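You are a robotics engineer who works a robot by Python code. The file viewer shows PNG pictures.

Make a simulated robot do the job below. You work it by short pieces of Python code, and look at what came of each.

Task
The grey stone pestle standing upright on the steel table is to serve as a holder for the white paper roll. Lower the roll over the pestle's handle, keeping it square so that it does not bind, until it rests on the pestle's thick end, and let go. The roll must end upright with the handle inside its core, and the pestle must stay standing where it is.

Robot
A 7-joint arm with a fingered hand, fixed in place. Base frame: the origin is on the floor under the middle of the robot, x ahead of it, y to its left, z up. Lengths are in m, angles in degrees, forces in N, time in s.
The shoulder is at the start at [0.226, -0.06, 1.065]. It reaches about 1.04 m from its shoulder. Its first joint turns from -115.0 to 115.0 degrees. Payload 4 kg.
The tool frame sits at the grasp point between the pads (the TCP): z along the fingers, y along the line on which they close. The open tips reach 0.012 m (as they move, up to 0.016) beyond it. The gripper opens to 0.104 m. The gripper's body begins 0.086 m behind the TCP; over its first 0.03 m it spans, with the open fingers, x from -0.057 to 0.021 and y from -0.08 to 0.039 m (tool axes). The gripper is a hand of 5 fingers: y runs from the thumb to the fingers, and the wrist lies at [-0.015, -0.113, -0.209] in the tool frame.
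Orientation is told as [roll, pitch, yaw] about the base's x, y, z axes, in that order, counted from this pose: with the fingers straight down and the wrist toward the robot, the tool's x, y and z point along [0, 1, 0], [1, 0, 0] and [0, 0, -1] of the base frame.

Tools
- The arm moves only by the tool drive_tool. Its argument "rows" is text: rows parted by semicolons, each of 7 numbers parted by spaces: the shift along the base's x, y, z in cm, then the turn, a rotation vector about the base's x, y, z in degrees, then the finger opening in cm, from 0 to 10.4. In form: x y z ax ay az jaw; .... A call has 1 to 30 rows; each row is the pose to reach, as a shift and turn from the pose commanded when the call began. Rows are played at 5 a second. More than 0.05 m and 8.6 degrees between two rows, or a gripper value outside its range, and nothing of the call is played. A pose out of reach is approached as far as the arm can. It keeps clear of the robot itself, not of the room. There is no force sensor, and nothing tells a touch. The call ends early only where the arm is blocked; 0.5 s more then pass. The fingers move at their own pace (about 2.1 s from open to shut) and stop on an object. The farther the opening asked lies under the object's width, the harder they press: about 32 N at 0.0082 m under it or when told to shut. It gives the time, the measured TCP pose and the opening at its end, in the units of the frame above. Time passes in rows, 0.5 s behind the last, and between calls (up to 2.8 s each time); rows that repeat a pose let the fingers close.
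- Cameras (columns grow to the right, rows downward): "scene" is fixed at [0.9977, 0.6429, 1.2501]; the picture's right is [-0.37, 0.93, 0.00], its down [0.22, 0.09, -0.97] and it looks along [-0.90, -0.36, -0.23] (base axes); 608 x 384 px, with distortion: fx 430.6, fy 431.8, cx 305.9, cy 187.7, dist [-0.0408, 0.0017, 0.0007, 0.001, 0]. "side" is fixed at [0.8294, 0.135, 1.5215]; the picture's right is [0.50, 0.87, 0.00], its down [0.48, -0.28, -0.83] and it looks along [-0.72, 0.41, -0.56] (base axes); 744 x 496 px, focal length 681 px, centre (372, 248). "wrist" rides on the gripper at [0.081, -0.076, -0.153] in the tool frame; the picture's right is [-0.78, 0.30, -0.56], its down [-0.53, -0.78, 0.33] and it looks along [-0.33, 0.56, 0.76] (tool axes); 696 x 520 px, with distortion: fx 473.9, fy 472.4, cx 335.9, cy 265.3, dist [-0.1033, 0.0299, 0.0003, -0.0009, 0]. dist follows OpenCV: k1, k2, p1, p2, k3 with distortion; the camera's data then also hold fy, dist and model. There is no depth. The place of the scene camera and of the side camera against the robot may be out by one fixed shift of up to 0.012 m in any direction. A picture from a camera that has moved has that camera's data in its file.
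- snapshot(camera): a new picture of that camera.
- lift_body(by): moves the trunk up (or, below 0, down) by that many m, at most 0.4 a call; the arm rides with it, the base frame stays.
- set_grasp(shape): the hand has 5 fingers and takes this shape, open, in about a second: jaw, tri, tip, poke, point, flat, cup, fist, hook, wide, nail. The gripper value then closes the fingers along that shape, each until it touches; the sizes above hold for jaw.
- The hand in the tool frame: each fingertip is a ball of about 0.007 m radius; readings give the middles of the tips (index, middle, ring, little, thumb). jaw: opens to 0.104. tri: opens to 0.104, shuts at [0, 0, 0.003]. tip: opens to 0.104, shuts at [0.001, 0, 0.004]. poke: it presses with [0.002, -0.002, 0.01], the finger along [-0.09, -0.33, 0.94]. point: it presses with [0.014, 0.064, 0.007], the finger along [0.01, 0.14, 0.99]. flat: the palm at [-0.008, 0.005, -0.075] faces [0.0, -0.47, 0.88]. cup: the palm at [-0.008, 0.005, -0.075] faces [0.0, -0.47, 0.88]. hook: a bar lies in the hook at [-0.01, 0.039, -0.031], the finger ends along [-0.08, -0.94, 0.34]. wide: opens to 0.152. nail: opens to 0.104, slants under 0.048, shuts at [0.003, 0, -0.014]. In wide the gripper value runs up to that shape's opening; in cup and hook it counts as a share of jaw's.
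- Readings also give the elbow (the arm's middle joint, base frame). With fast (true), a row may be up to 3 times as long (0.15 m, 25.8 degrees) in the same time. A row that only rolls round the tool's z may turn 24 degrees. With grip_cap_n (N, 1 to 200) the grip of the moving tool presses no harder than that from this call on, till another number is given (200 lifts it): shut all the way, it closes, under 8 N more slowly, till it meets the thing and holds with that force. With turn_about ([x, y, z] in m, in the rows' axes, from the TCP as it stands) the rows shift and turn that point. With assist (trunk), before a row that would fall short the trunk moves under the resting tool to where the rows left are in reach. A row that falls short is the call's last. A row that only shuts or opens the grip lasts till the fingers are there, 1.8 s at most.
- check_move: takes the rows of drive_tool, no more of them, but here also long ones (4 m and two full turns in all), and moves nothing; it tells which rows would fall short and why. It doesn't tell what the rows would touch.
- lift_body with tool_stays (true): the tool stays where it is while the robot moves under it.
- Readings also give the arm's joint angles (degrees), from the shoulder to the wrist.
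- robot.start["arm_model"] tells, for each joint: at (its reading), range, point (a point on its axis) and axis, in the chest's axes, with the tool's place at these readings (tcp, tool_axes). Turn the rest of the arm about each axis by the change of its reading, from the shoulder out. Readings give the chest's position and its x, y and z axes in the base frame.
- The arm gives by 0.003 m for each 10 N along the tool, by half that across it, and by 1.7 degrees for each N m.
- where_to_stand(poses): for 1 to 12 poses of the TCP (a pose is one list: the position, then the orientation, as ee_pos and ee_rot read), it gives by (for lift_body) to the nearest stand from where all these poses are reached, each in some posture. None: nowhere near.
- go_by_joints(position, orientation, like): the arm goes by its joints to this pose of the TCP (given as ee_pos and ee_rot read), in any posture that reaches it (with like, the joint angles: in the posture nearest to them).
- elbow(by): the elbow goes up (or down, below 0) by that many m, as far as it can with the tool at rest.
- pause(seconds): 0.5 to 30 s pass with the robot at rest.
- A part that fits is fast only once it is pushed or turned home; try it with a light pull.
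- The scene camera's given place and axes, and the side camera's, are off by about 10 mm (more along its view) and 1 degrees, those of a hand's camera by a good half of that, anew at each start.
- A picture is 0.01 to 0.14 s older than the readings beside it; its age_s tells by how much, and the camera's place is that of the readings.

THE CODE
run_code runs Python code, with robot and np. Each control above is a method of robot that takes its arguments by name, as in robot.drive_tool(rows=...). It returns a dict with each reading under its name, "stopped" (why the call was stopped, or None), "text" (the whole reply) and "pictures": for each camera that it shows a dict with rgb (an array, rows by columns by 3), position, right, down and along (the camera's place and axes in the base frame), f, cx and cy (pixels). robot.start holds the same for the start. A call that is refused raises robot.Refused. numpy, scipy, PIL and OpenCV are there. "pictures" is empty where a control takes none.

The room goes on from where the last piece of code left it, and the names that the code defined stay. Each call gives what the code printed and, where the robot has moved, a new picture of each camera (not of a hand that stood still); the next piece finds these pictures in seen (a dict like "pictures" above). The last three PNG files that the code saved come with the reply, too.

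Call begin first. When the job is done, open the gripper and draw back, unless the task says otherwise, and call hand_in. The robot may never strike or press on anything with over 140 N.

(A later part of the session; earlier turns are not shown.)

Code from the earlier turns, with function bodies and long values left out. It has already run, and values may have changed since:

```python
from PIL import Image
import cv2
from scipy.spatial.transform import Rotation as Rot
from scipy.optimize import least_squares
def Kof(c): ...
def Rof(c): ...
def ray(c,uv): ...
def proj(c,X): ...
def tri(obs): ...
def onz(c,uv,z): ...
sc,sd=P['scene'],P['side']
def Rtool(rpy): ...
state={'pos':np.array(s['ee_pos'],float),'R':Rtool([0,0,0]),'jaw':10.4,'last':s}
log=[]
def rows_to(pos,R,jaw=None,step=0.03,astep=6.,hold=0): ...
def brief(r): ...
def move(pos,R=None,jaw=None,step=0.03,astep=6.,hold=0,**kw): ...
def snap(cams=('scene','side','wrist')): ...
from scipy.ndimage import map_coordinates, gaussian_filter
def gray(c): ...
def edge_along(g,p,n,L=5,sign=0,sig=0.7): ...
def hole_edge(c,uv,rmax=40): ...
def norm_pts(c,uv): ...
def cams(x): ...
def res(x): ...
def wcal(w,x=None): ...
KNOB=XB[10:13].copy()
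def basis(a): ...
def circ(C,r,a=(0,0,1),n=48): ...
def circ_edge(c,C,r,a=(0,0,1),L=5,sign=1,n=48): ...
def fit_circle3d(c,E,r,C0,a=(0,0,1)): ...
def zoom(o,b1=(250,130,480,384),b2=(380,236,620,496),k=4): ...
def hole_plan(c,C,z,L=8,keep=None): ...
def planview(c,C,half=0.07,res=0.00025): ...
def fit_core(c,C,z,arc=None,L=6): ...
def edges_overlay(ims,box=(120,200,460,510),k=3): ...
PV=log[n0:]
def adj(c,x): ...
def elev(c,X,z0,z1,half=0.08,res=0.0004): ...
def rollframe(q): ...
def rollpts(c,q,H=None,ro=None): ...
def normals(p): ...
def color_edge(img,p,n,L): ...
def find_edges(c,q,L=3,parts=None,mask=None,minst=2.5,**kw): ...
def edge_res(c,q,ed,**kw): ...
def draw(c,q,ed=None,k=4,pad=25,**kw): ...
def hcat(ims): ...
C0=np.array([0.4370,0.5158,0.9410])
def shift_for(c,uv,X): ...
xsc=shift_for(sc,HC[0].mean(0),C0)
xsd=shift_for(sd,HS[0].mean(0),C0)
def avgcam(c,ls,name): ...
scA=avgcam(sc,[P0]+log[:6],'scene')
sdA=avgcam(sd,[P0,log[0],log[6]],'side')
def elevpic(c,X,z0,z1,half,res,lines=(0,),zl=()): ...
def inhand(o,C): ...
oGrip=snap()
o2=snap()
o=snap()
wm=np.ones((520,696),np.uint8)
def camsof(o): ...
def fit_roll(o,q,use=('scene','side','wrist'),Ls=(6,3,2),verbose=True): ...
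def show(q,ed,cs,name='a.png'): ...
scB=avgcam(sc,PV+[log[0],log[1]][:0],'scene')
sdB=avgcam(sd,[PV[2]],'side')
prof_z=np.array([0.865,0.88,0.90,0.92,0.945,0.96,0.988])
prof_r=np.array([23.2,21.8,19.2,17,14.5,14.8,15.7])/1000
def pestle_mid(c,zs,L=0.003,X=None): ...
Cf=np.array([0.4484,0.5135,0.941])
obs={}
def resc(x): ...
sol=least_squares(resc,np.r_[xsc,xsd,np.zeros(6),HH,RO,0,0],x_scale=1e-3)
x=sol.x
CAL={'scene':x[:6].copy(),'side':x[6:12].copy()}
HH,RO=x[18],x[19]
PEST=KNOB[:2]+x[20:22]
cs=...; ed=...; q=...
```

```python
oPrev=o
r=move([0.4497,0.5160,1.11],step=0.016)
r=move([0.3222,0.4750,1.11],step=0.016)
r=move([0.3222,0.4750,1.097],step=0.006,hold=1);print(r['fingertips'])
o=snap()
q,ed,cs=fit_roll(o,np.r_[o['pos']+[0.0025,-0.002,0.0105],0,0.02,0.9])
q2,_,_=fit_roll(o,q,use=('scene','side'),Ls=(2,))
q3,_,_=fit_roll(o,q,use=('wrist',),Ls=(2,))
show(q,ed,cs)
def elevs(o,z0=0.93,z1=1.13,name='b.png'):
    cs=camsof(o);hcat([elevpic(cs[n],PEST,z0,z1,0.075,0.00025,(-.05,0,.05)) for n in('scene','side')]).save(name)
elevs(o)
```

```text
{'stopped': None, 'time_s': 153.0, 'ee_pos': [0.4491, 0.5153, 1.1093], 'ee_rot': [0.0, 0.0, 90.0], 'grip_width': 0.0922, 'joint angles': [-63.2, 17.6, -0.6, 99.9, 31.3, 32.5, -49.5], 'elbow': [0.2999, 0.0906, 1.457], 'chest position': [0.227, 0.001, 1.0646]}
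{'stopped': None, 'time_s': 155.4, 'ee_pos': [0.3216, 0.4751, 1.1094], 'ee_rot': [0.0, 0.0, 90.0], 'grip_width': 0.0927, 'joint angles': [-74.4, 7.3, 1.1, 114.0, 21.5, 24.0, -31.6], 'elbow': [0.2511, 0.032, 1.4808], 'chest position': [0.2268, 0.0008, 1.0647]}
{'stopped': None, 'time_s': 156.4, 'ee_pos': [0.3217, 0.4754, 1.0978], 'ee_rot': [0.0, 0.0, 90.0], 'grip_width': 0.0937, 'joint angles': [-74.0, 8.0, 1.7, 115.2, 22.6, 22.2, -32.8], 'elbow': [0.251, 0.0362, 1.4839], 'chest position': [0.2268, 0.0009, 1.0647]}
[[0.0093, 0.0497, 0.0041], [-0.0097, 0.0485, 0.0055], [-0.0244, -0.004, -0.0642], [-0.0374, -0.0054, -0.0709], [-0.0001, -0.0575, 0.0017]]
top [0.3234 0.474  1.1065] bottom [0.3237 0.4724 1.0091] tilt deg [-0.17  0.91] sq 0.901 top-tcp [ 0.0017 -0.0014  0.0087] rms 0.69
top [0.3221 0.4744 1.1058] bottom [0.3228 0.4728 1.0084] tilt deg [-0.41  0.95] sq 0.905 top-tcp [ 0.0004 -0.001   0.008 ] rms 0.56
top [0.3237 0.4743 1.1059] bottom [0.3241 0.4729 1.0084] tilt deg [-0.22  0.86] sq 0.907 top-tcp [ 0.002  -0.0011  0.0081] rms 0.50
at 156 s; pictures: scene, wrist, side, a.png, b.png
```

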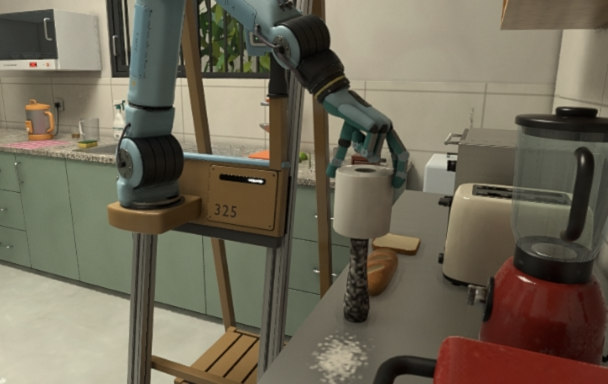

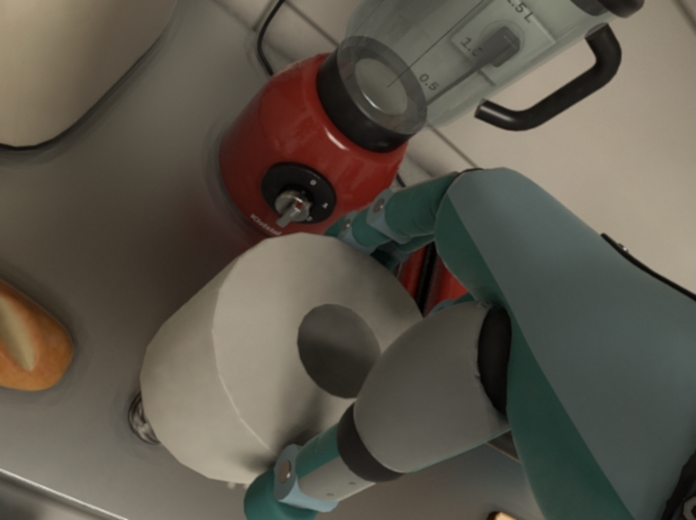

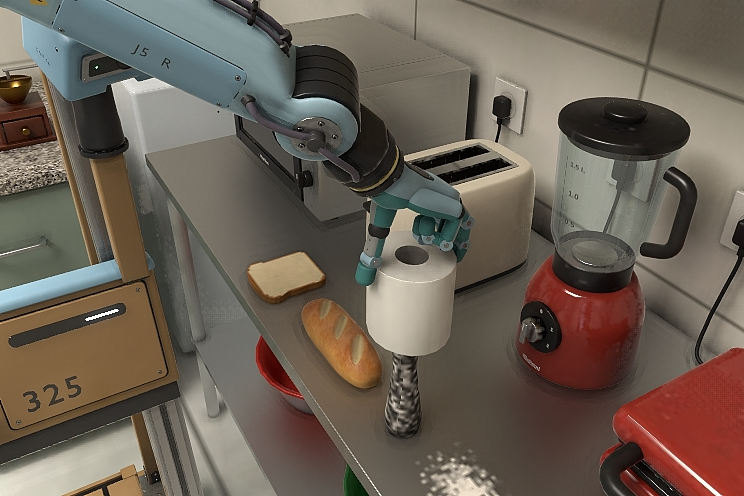

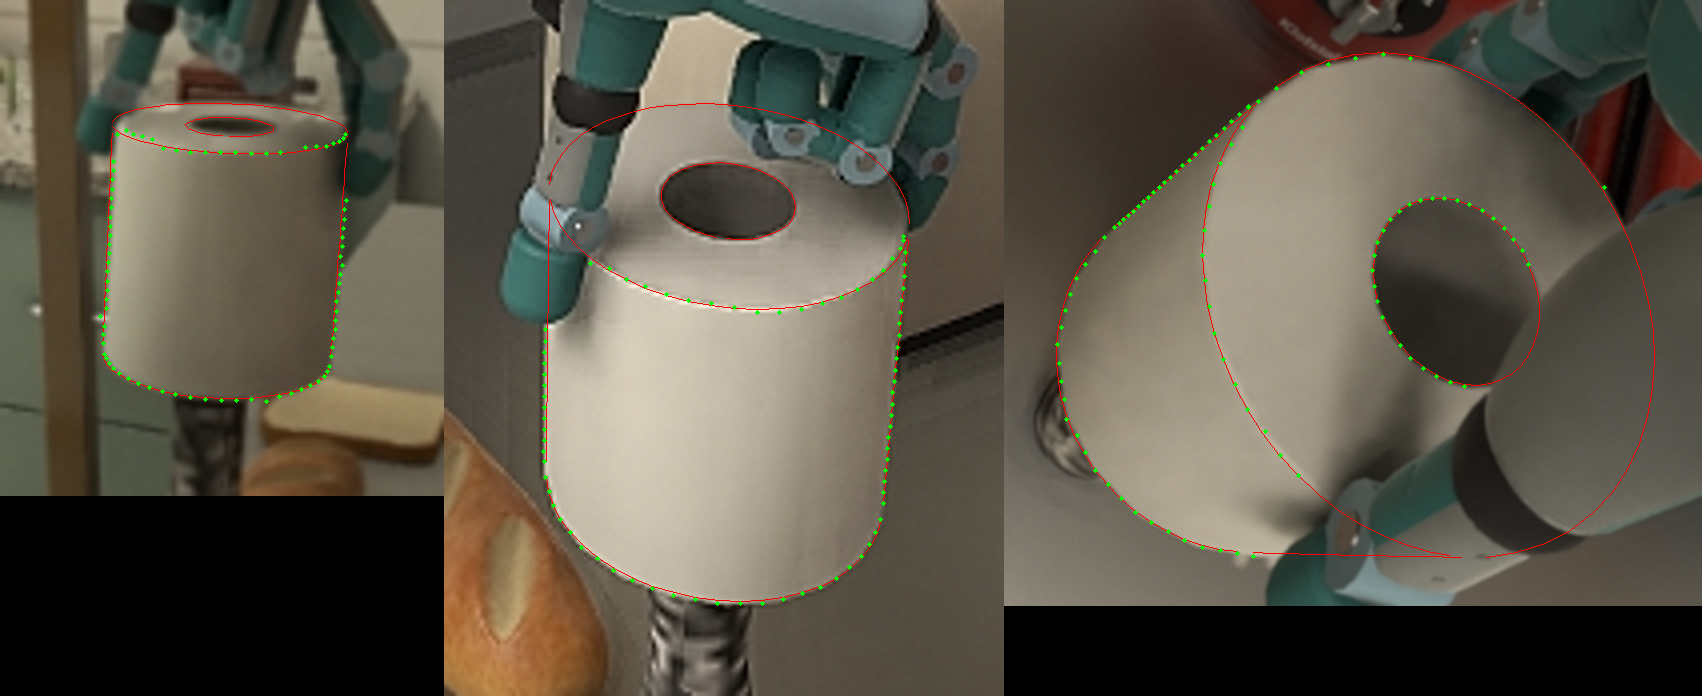

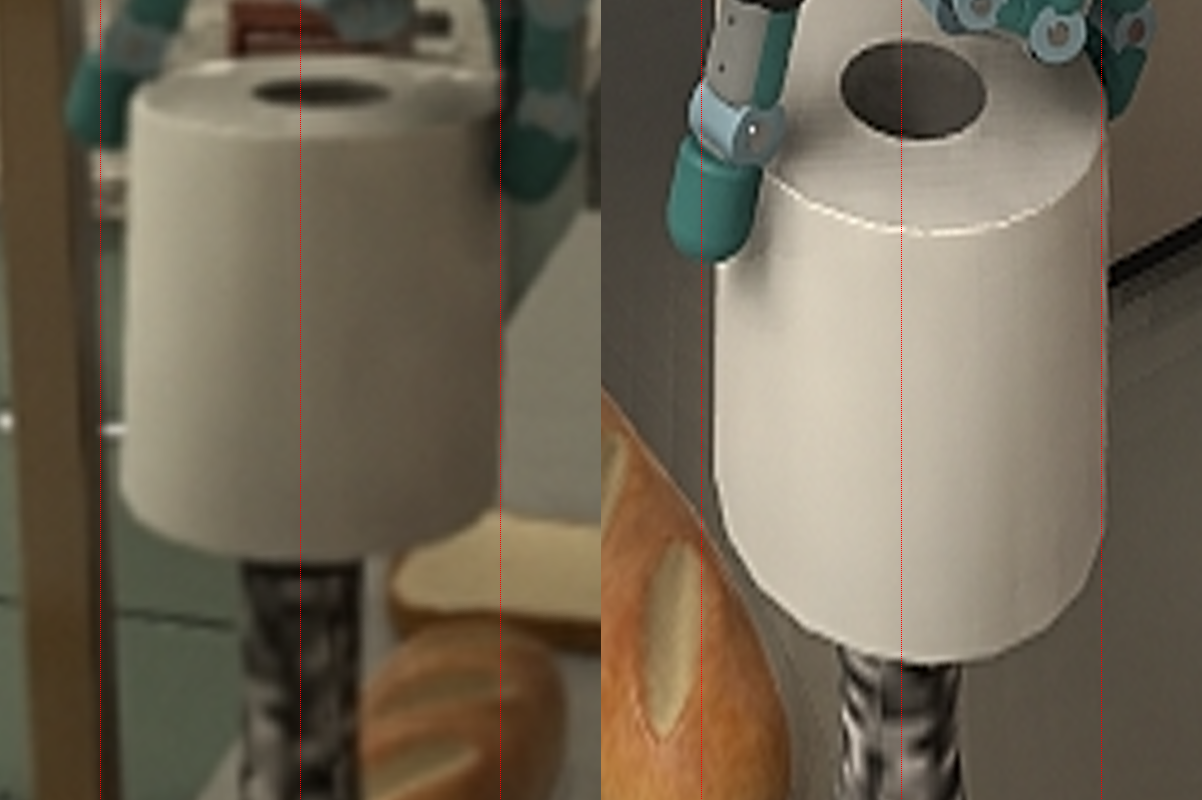

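```python
Rn=Rot.from_rotvec([0.9,0.2,0],degrees=True).as_matrix()@state['R']
r=move([0.3226,0.4711,1.092],Rn,step=0.004,hold=1)
def measure(o,q):
    qg=np.array(q);qg[:3]+=o['pos']-measure.pos;measure.pos=o['pos']
    q,ed,cs=fit_roll(o,qg,Ls=(4,2),verbose=False)
    qf,_,_=fit_roll(o,q,use=('scene','side'),Ls=(2,),verbose=False)
    qw,_,_=fit_roll(o,q,use=('wrist',),Ls=(2,),verbose=False)
    out=[]
    for n,qq in(('all',q),('fix',qf),('wr',qw)):
        B=qq[:3]-HH*rollframe(qq)[2];out.append(B)
        print(' ',n,'bottom-pestle mm',((B[:2]-PEST)*1000).round(1),'z %.4f'%B[2],'top mm',((qq[:2]-PEST)*1000).round(1),'top-tcp z %.4f'%(qq[2]-o['pos'][2]),'sq %.3f'%qq[5])
    return q,ed,cs,out
measure.pos=o['pos']
o=snap();q,ed,cs,Bs=measure(o,q);elevs(o)
```

```text
{'stopped': None, 'time_s': 157.3, 'ee_pos': [0.3205, 0.4708, 1.0925], 'ee_rot': [0.4, -0.9, 89.9], 'grip_width': 0.0937, 'joint angles': [-72.5, 7.6, 2.9, 116.9, 25.9, 20.7, -36.1], 'elbow': [0.2533, 0.0311, 1.4776], 'chest position': [0.2268, 0.0008, 1.0647]}
  all bottom-pestle mm [-2.2 -1. ] z 1.0033 top mm [-1.8  0.5] top-tcp z 0.0082 sq 0.904
  fix bottom-pestle mm [-1.2 -1.3] z 1.0028 top mm [-1.5 -0.6] top-tcp z 0.0077 sq 0.904
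  wr bottom-pestle mm [-2.   0.4] z 1.0027 top mm [-1.6  1.1] top-tcp z 0.0077 sq 0.908
at 157 s; pictures: scene, wrist, side, b.png
```

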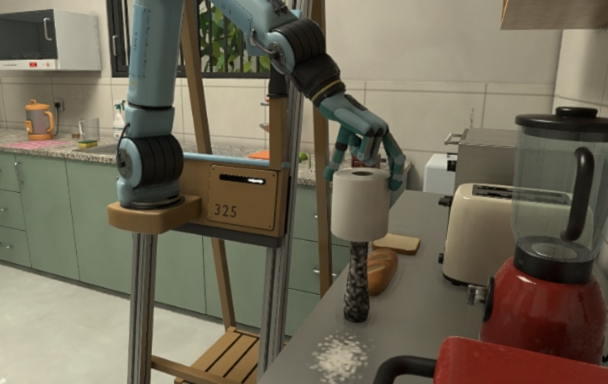

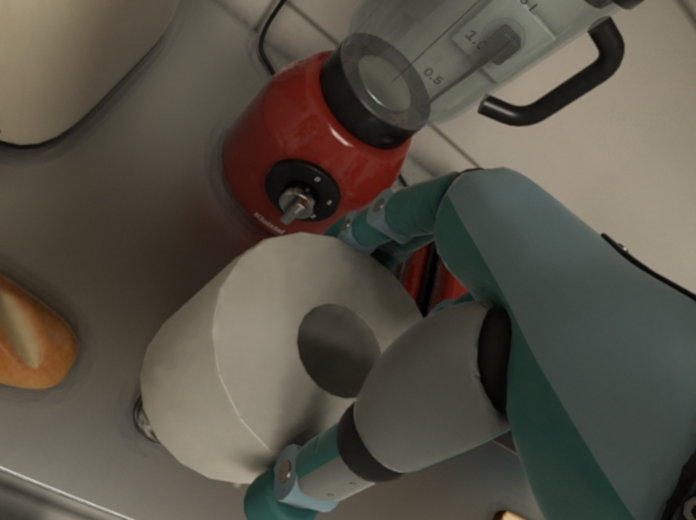

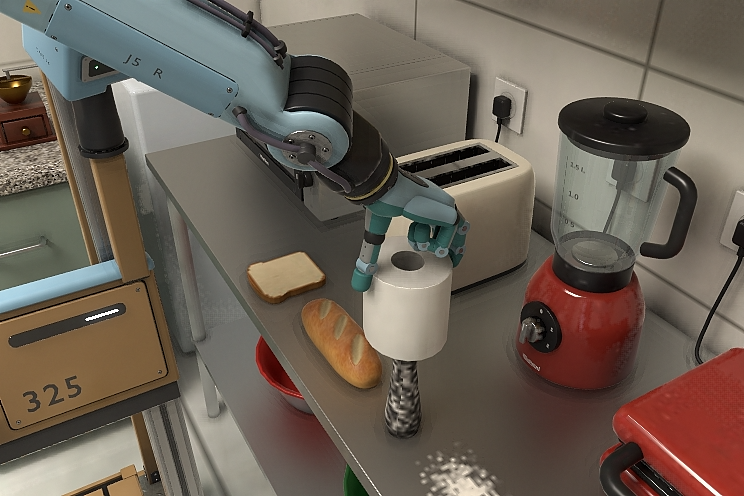

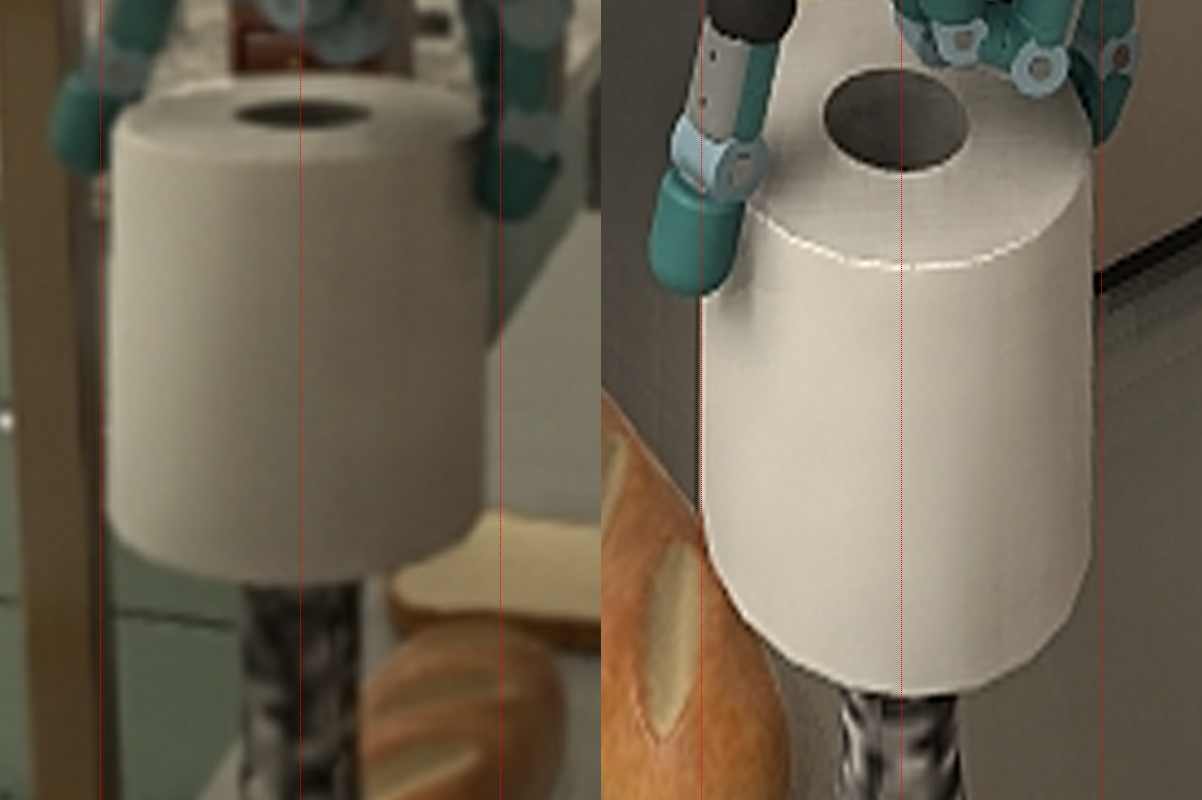

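```python
ref=log[-2]
def pestle_shift(o,zhi=0.93):
    res_=[]
    for n,zl_,zh in (('scene',0.85,zhi),('side',0.835,zhi-0.02)):
        if zh-zl_<0.012: continue
        a=elev(camsof(ref)[n],PEST,zl_,zh,0.018,0.0002)[0];b=elev(camsof(o)[n],PEST,zl_-0.003,zh+0.003,0.028,0.0002)[0]
        g=lambda i:(lambda x:(x-gaussian_filter(x,15)).astype(np.float32))(i.astype(float).mean(2))
        m=cv2.matchTemplate(g(b),g(a),cv2.TM_CCOEFF_NORMED);_,mx,_,loc=cv2.minMaxLoc(m)
        res_.append((n,round((loc[0]-50)*0.2,1),round((loc[1]-15)*0.2,1),round(mx,2)))
    print('  pestle shift mm',res_);return res_
r=move([0.3240,0.4718,1.088],step=0.002)
o=snap();q,ed,cs,Bs=measure(o,q);pestle_shift(o,0.95)
err=(Bs[0][:2]+Bs[1][:2])/2-PEST
if np.linalg.norm(err)<0.002:
    r=move(np.r_[state['pos'][:2]-0.5*err,1.073],step=0.002)
    o=snap();q,ed,cs,Bs=measure(o,q);pestle_shift(o,0.95)
elevs(o,0.83,1.11)
```

```text
{'stopped': None, 'time_s': 158.3, 'ee_pos': [0.3218, 0.4718, 1.0885], 'ee_rot': [0.4, -0.9, 89.8], 'grip_width': 0.0937, 'joint angles': [-72.1, 7.9, 3.2, 117.1, 26.6, 20.1, -36.9], 'elbow': [0.2543, 0.0359, 1.4795], 'chest position': [0.2269, 0.0009, 1.0647]}
  all bottom-pestle mm [ 0.2 -0.6] z 1.0003 top mm [ 0.8 -0. ] top-tcp z 0.0093 sq 0.899
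  fix bottom-pestle mm [-0.3 -0.5] z 0.9996 top mm [-0.3 -0.2] top-tcp z 0.0086 sq 0.903
  wr bottom-pestle mm [0.7 0.2] z 0.9998 top mm [1.  0.5] top-tcp z 0.0087 sq 0.905
  pestle shift mm [('scene', 0.0, 0.0, 0.96), ('side', 0.0, 0.0, 0.99)]
{'stopped': None, 'time_s': 160.2, 'ee_pos': [0.3217, 0.4723, 1.0729], 'ee_rot': [0.4, -0.9, 89.8], 'grip_width': 0.0936, 'joint angles': [-70.7, 9.0, 4.6, 118.3, 29.2, 18.1, -39.9], 'elbow': [0.2561, 0.0419, 1.4774], 'chest position': [0.2268, 0.0009, 1.0647]}
  all bottom-pestle mm [ 0.8 -0.2] z 0.9844 top mm [0.9 0.8] top-tcp z 0.0089 sq 0.903
  fix bottom-pestle mm [ 1.8 -0.6] z 0.9844 top mm [ 1.3 -0. ] top-tcp z 0.0089 sq 0.904
  wr bottom-pestle mm [0.8 1.3] z 0.9834 top mm [1.2 1.5] top-tcp z 0.0080 sq 0.909
  pestle shift mm [('scene', 0.0, 0.0, 0.95), ('side', 0.0, 0.0, 0.99)]
at 160 s; pictures: scene, wrist, side, b.png
```

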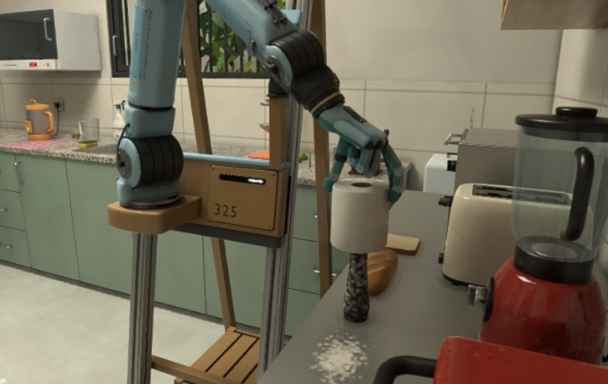

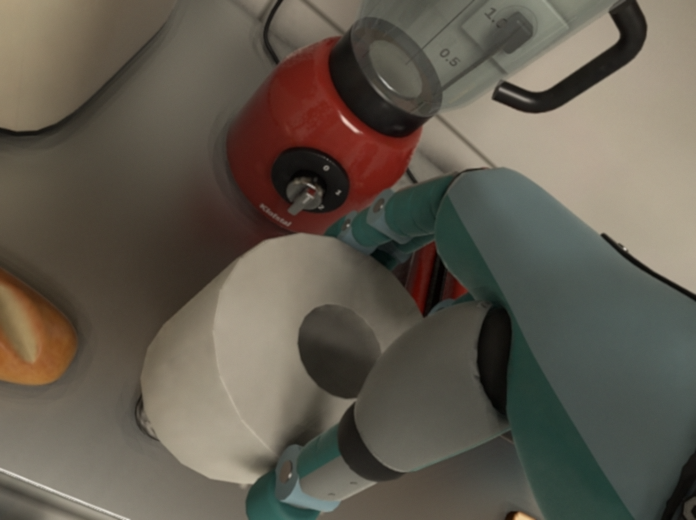

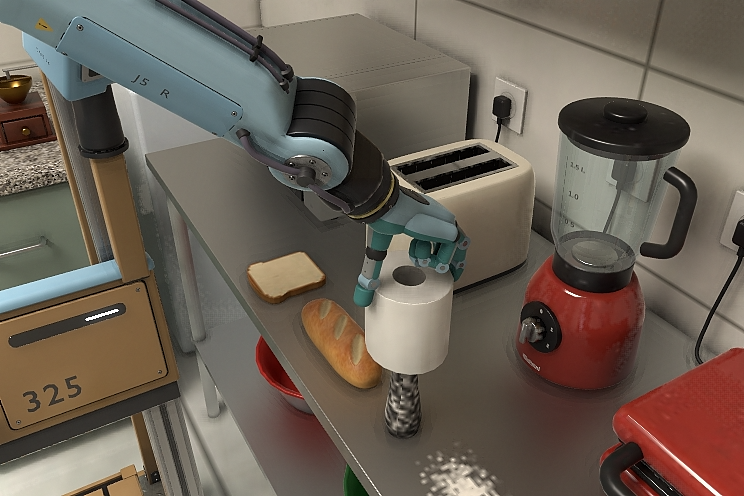

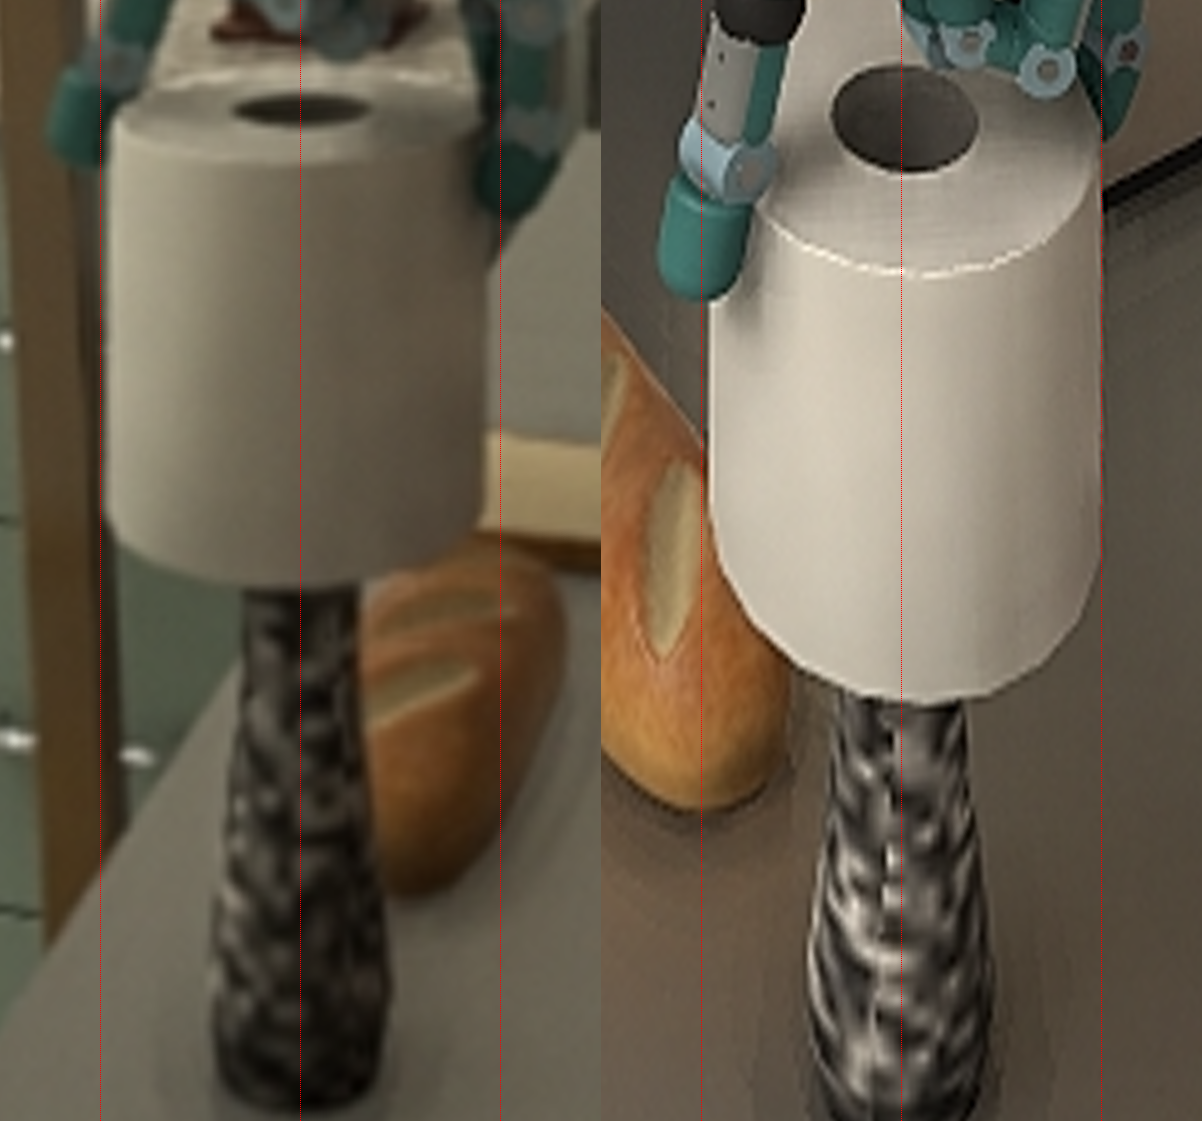

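```python
for z in (1.046,1.020,1.002):
    err=(Bs[0][:2]+Bs[1][:2])/2-PEST
    r=move(np.r_[state['pos'][:2]-0.6*err,z],step=0.0035)
    o=snap();q,ed,cs,Bs=measure(o,q);ps=pestle_shift(o,Bs[0][2]-0.03)
    if max(abs(p[1]) for p in ps)>0.7 or q[2]-o['pos'][2]>0.0115: print('STOP');break
elevs(o,0.83,1.05)
```

```text
{'stopped': None, 'time_s': 162.3, 'ee_pos': [0.3228, 0.4712, 1.0469], 'ee_rot': [0.4, -0.9, 89.9], 'grip_width': 0.0942, 'joint angles': [-70.9, 11.0, 4.5, 120.4, 36.2, 14.6, -47.2], 'elbow': [0.2624, 0.0527, 1.4733], 'chest position': [0.2268, 0.0006, 1.0641]}
  all bottom-pestle mm [ 0.9 -1. ] z 0.9581 top mm [ 1.1 -0.5] top-tcp z 0.0087 sq 0.903
  fix bottom-pestle mm [ 1.2 -1.3] z 0.9577 top mm [ 0.9 -0.8] top-tcp z 0.0082 sq 0.905
  wr bottom-pestle mm [ 1.  -0.2] z 0.9577 top mm [ 1.2 -0.1] top-tcp z 0.0083 sq 0.908
  pestle shift mm [('scene', 0.0, 0.0, 0.93), ('side', 0.0, 0.2, 0.9)]
{'stopped': None, 'time_s': 164.3, 'ee_pos': [0.3217, 0.4737, 1.0196], 'ee_rot': [0.4, -0.9, 89.8], 'grip_width': 0.0942, 'joint angles': [-66.2, 13.7, 9.9, 121.8, 41.6, 10.5, -53.5], 'elbow': [0.2756, 0.0699, 1.4678], 'chest position': [0.2268, 0.0006, 1.0641]}
  all bottom-pestle mm [1.3 0.2] z 0.9310 top mm [0.9 1.3] top-tcp z 0.0088 sq 0.894
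  fix bottom-pestle mm [ 1.6 -0.1] z 0.9313 top mm [1.3 0.8] top-tcp z 0.0092 sq 0.899
  wr bottom-pestle mm [1.5 1.3] z 0.9294 top mm [1.4 2.1] top-tcp z 0.0073 sq 0.901
  pestle shift mm [('scene', 0.0, 0.0, 0.93), ('side', 0.0, 0.2, 0.83)]
{'stopped': None, 'time_s': 166.0, 'ee_pos': [0.3214, 0.4734, 1.0071], 'ee_rot': [0.4, -1.0, 89.9], 'grip_width': 0.0924, 'joint angles': [-62.6, 15.2, 14.4, 122.8, 44.5, 7.9, -57.1], 'elbow': [0.2853, 0.0775, 1.4632], 'chest position': [0.2267, 0.0004, 1.0641]}
  all bottom-pestle mm [0.4 0.4] z 0.9195 top mm [0.6 1.5] top-tcp z 0.0098 sq 0.921
  fix bottom-pestle mm [0.2 0.1] z 0.9193 top mm [0.3 1.2] top-tcp z 0.0097 sq 0.928
  wr bottom-pestle mm [0.7 1.8] z 0.9181 top mm [1.  2.4] top-tcp z 0.0085 sq 0.927
  pestle shift mm [('scene', 0.0, 0.0, 0.93), ('side', -0.2, 0.6, 0.71)]
at 166 s; pictures: scene, wrist, side, b.png
```

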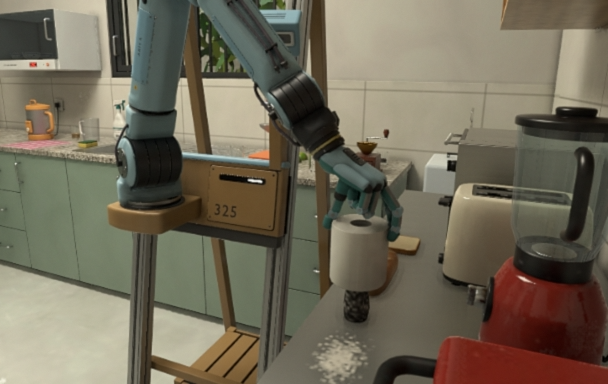

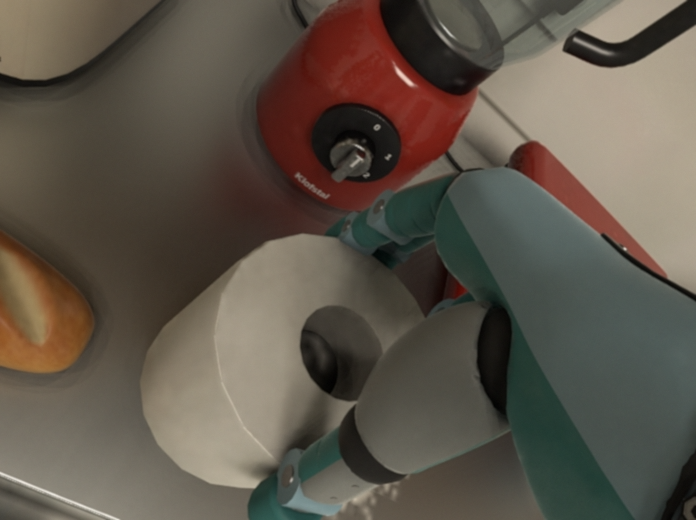

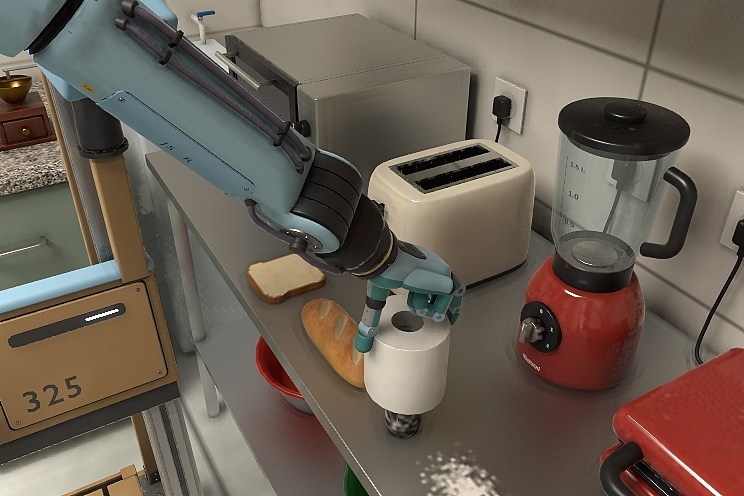

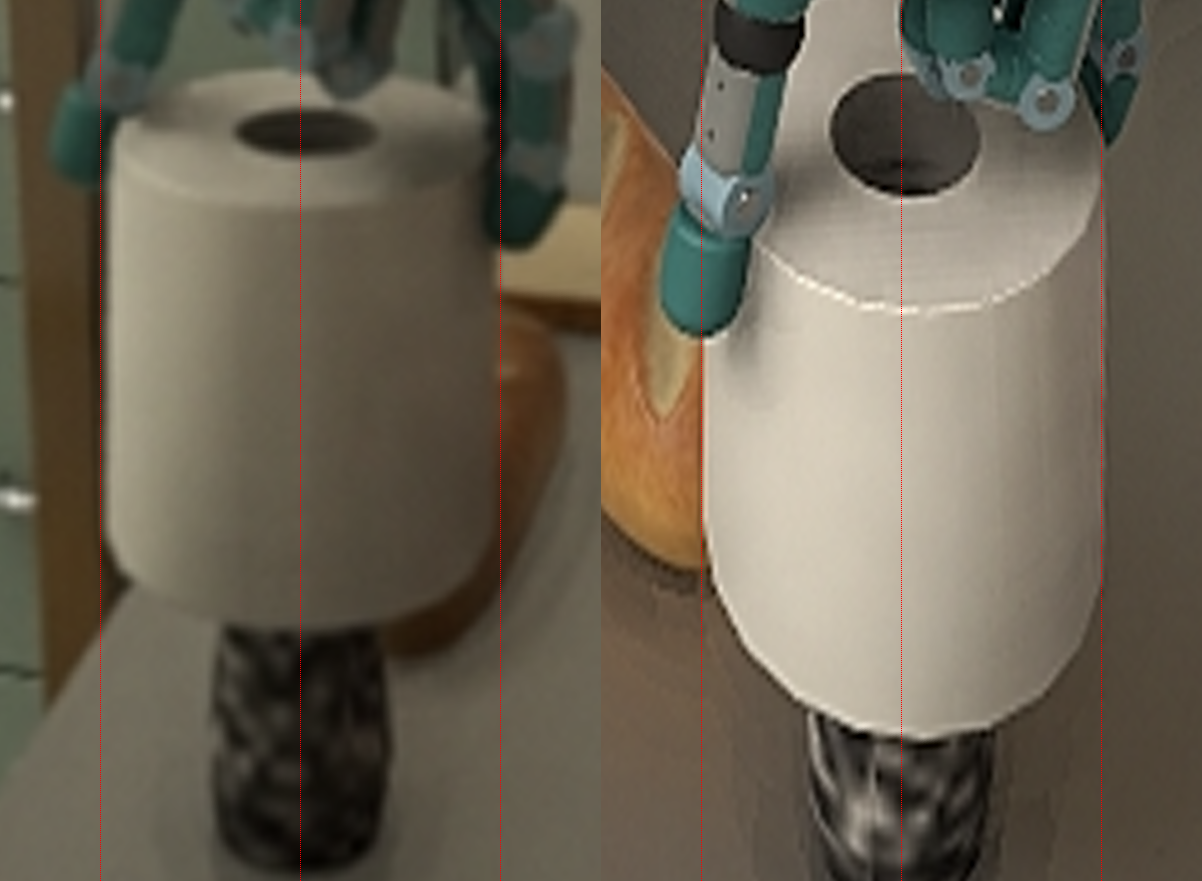

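```python
r=robot.pause(seconds=0.6);state['last']=r;brief(r);print(r['fingertips'])
o=snap();q,ed,cs,Bs=measure(o,q);pestle_shift(o,0.885)
r=move(np.r_[state['pos'][:2]+[0,-0.0005],1.0055],step=0.002);print(r['fingertips'])
o=snap();q,ed,cs,Bs=measure(o,q);pestle_shift(o,0.885)
show(q,ed,cs);elevs(o,0.83,1.05)
Image.fromarray(planview(cs['wrist'],q[:3],half=0.06,res=0.00015)).save('c.png')
```

```text
{'stopped': None, 'time_s': 166.6, 'ee_pos': [0.3206, 0.4726, 1.0049], 'ee_rot': [0.4, -1.0, 89.9], 'grip_width': 0.092, 'joint angles': [-62.2, 15.4, 14.9, 122.9, 44.8, 7.7, -57.4], 'elbow': [0.2851, 0.076, 1.4645], 'chest position': [0.2267, 0.0005, 1.0641]}
[[0.0092, 0.05, 0.0051], [-0.0097, 0.0485, 0.0055], [-0.0244, -0.004, -0.0642], [-0.0374, -0.0054, -0.0709], [-0.0005, -0.0571, 0.0028]]
  all bottom-pestle mm [-0.8  0.6] z 0.9167 top mm [-1.1  1.6] top-tcp z 0.0093 sq 0.938
  fix bottom-pestle mm [-0.  0.] z 0.9174 top mm [-0.4  1.4] top-tcp z 0.0099 sq 0.938
  wr bottom-pestle mm [-1.   0.9] z 0.9164 top mm [-1.   1.7] top-tcp z 0.0089 sq 0.937
  pestle shift mm [('scene', -0.2, 0.0, 0.93), ('side', -0.2, 0.4, 0.75)]
{'stopped': None, 'time_s': 167.2, 'ee_pos': [0.3186, 0.4725, 1.0051], 'ee_rot': [0.4, -1.0, 89.9], 'grip_width': 0.0921, 'joint angles': [-62.3, 15.2, 14.9, 123.0, 44.7, 7.6, -57.2], 'elbow': [0.2846, 0.0745, 1.4648], 'chest position': [0.2268, 0.0006, 1.064]}
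[[0.0092, 0.05, 0.0051], [-0.0097, 0.0485, 0.0055], [-0.0244, -0.004, -0.0642], [-0.0374, -0.0054, -0.0709], [-0.0005, -0.0571, 0.0028]]
  all bottom-pestle mm [ 0. -0.] z 0.9171 top mm [-1.   0.7] top-tcp z 0.0095 sq 0.933
  fix bottom-pestle mm [-0.3 -0.4] z 0.9169 top mm [-1.4  0.7] top-tcp z 0.0093 sq 0.940
  wr bottom-pestle mm [0.3 0.7] z 0.9166 top mm [-0.7  1. ] top-tcp z 0.0090 sq 0.936
  pestle shift mm [('scene', -0.4, 0.0, 0.93), ('side', -0.4, 0.8, 0.71)]
at 167 s; pictures: scene, wrist, side, a.png, b.png, c.png
```

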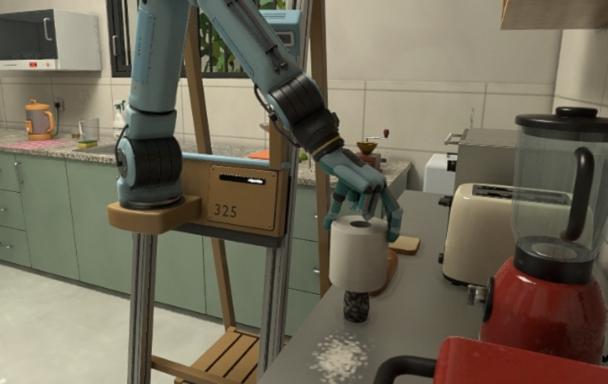

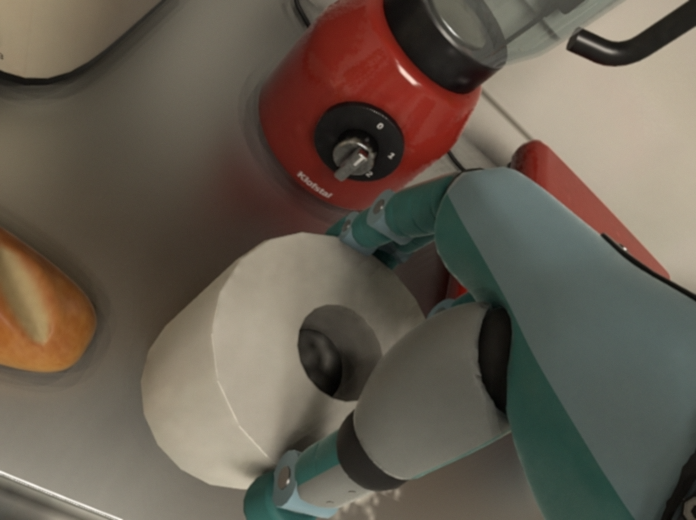

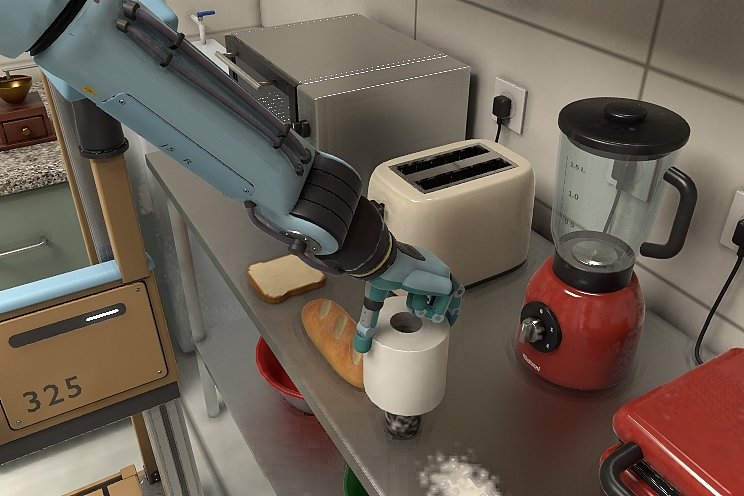

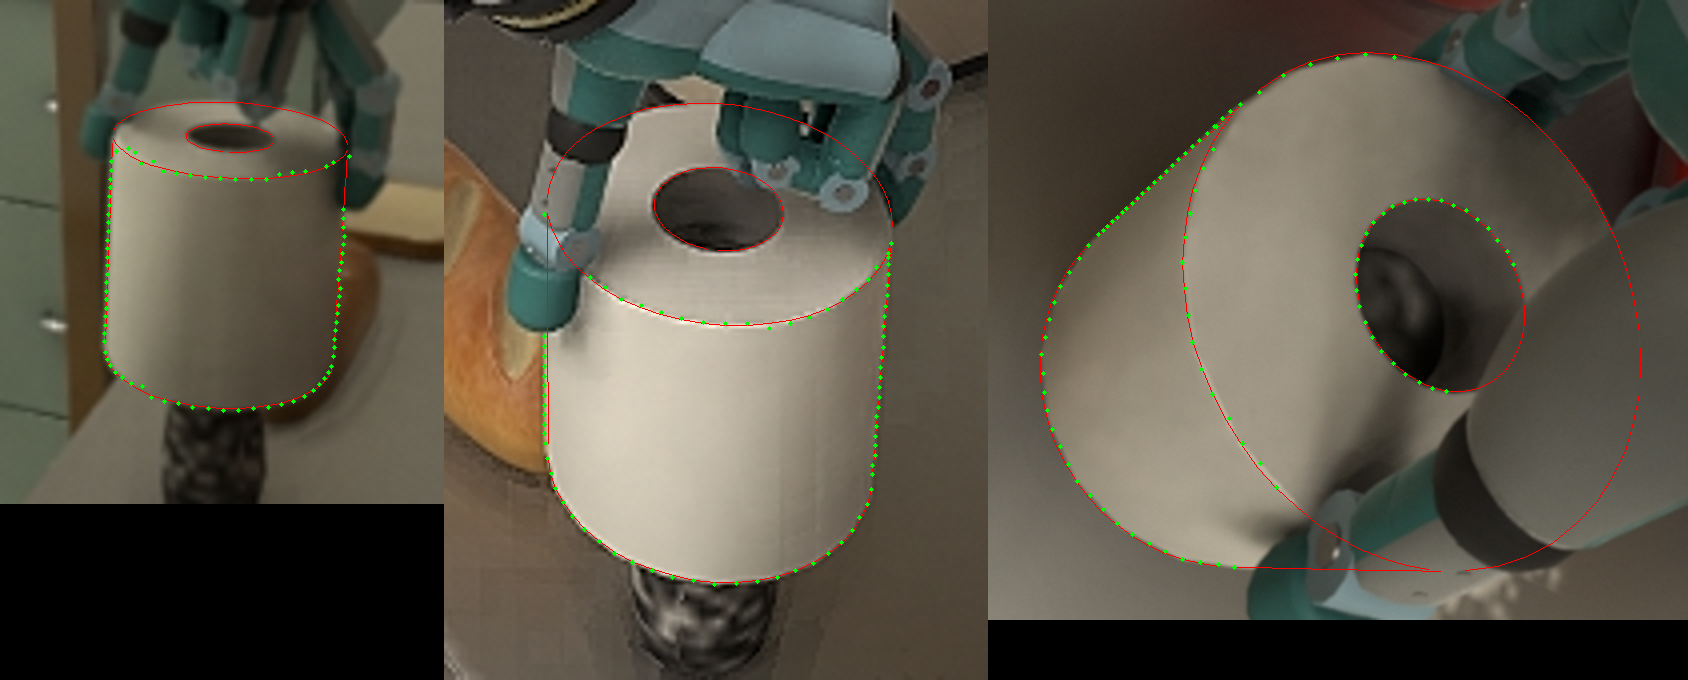

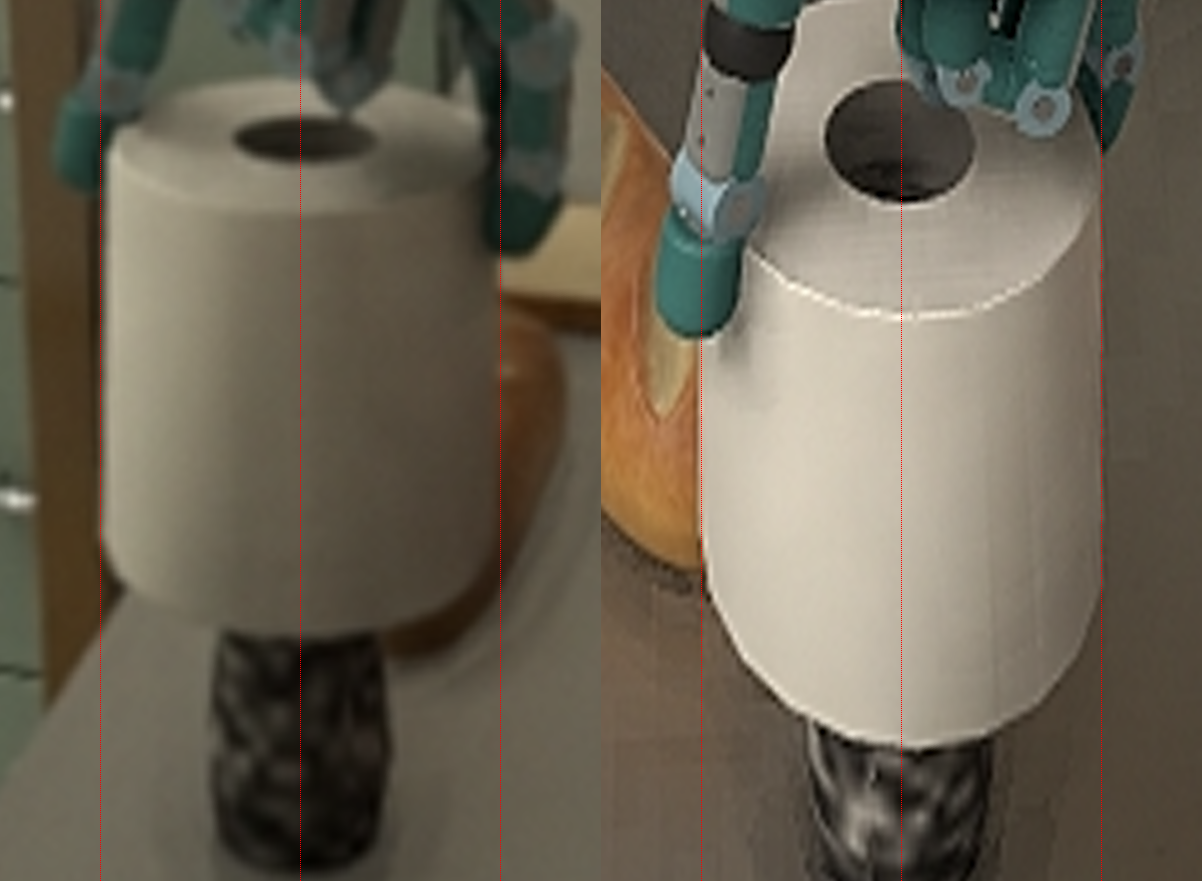

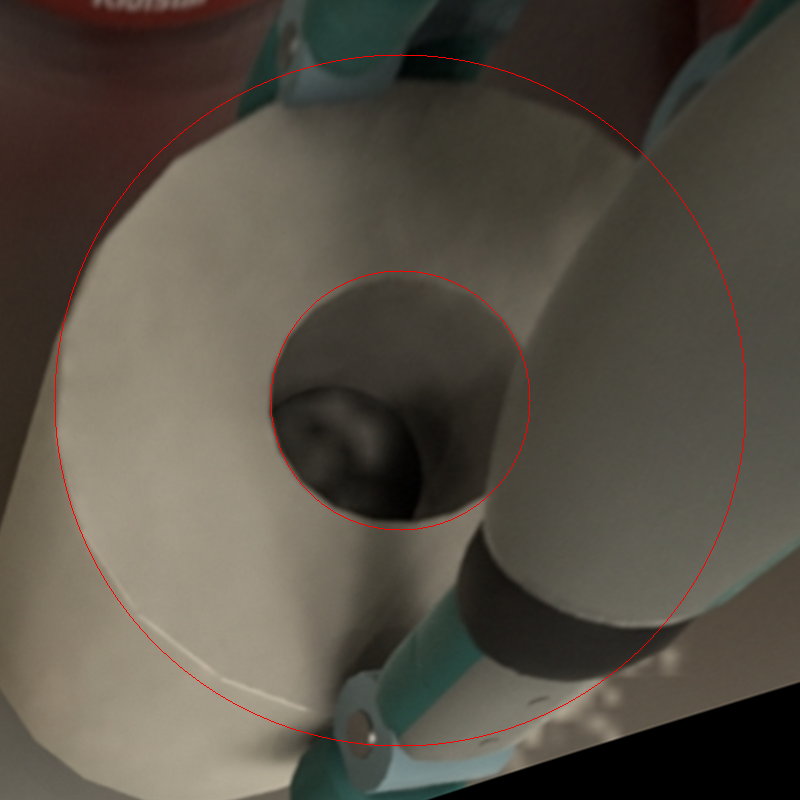

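```python
r=robot.drive_tool(rows='; '.join('0 0 0 0 0 0 %.2f'%j for j in [8.8,9.2,9.6,10.0,10.4,10.4,10.4]))
state['jaw']=10.4;state['last']=r;brief(r);print(r['fingertips'])
o=snap();q,ed,cs,Bs=measure(o,q);pestle_shift(o,0.875)
show(q,ed,cs);elevs(o,0.83,1.05)
Image.fromarray(planview(cs['wrist'],q[:3],half=0.06,res=0.00015)).save('c.png')
```

```text
{'stopped': None, 'time_s': 169.4, 'ee_pos': [0.3185, 0.4722, 1.005], 'ee_rot': [0.4, -0.9, 89.8], 'grip_width': 0.1027, 'joint angles': [-62.5, 15.2, 14.7, 123.1, 44.7, 7.7, -57.1], 'elbow': [0.2846, 0.0745, 1.4648], 'chest position': [0.2268, 0.0006, 1.0641]}
[[0.0096, 0.0579, 0.0027], [-0.0077, 0.059, 0.0038], [-0.0249, -0.0065, -0.0564], [-0.0365, -0.0078, -0.0623], [0.0, -0.0599, 0.0006]]
  all bottom-pestle mm [0.1 0.4] z 0.9150 top mm [-1.2  1.9] top-tcp z 0.0074 sq 1.011
  fix bottom-pestle mm [0.2 0.3] z 0.9153 top mm [-2.1  2.7] top-tcp z 0.0077 sq 1.011
  wr bottom-pestle mm [-0.1 -0.4] z 0.9109 top mm [-0.3  1.9] top-tcp z 0.0033 sq 0.990
  pestle shift mm [('scene', -0.6, 0.0, 0.85), ('side', -0.8, 1.0, 0.31)]
at 169 s; pictures: scene, wrist, side, a.png, b.png, c.png
```

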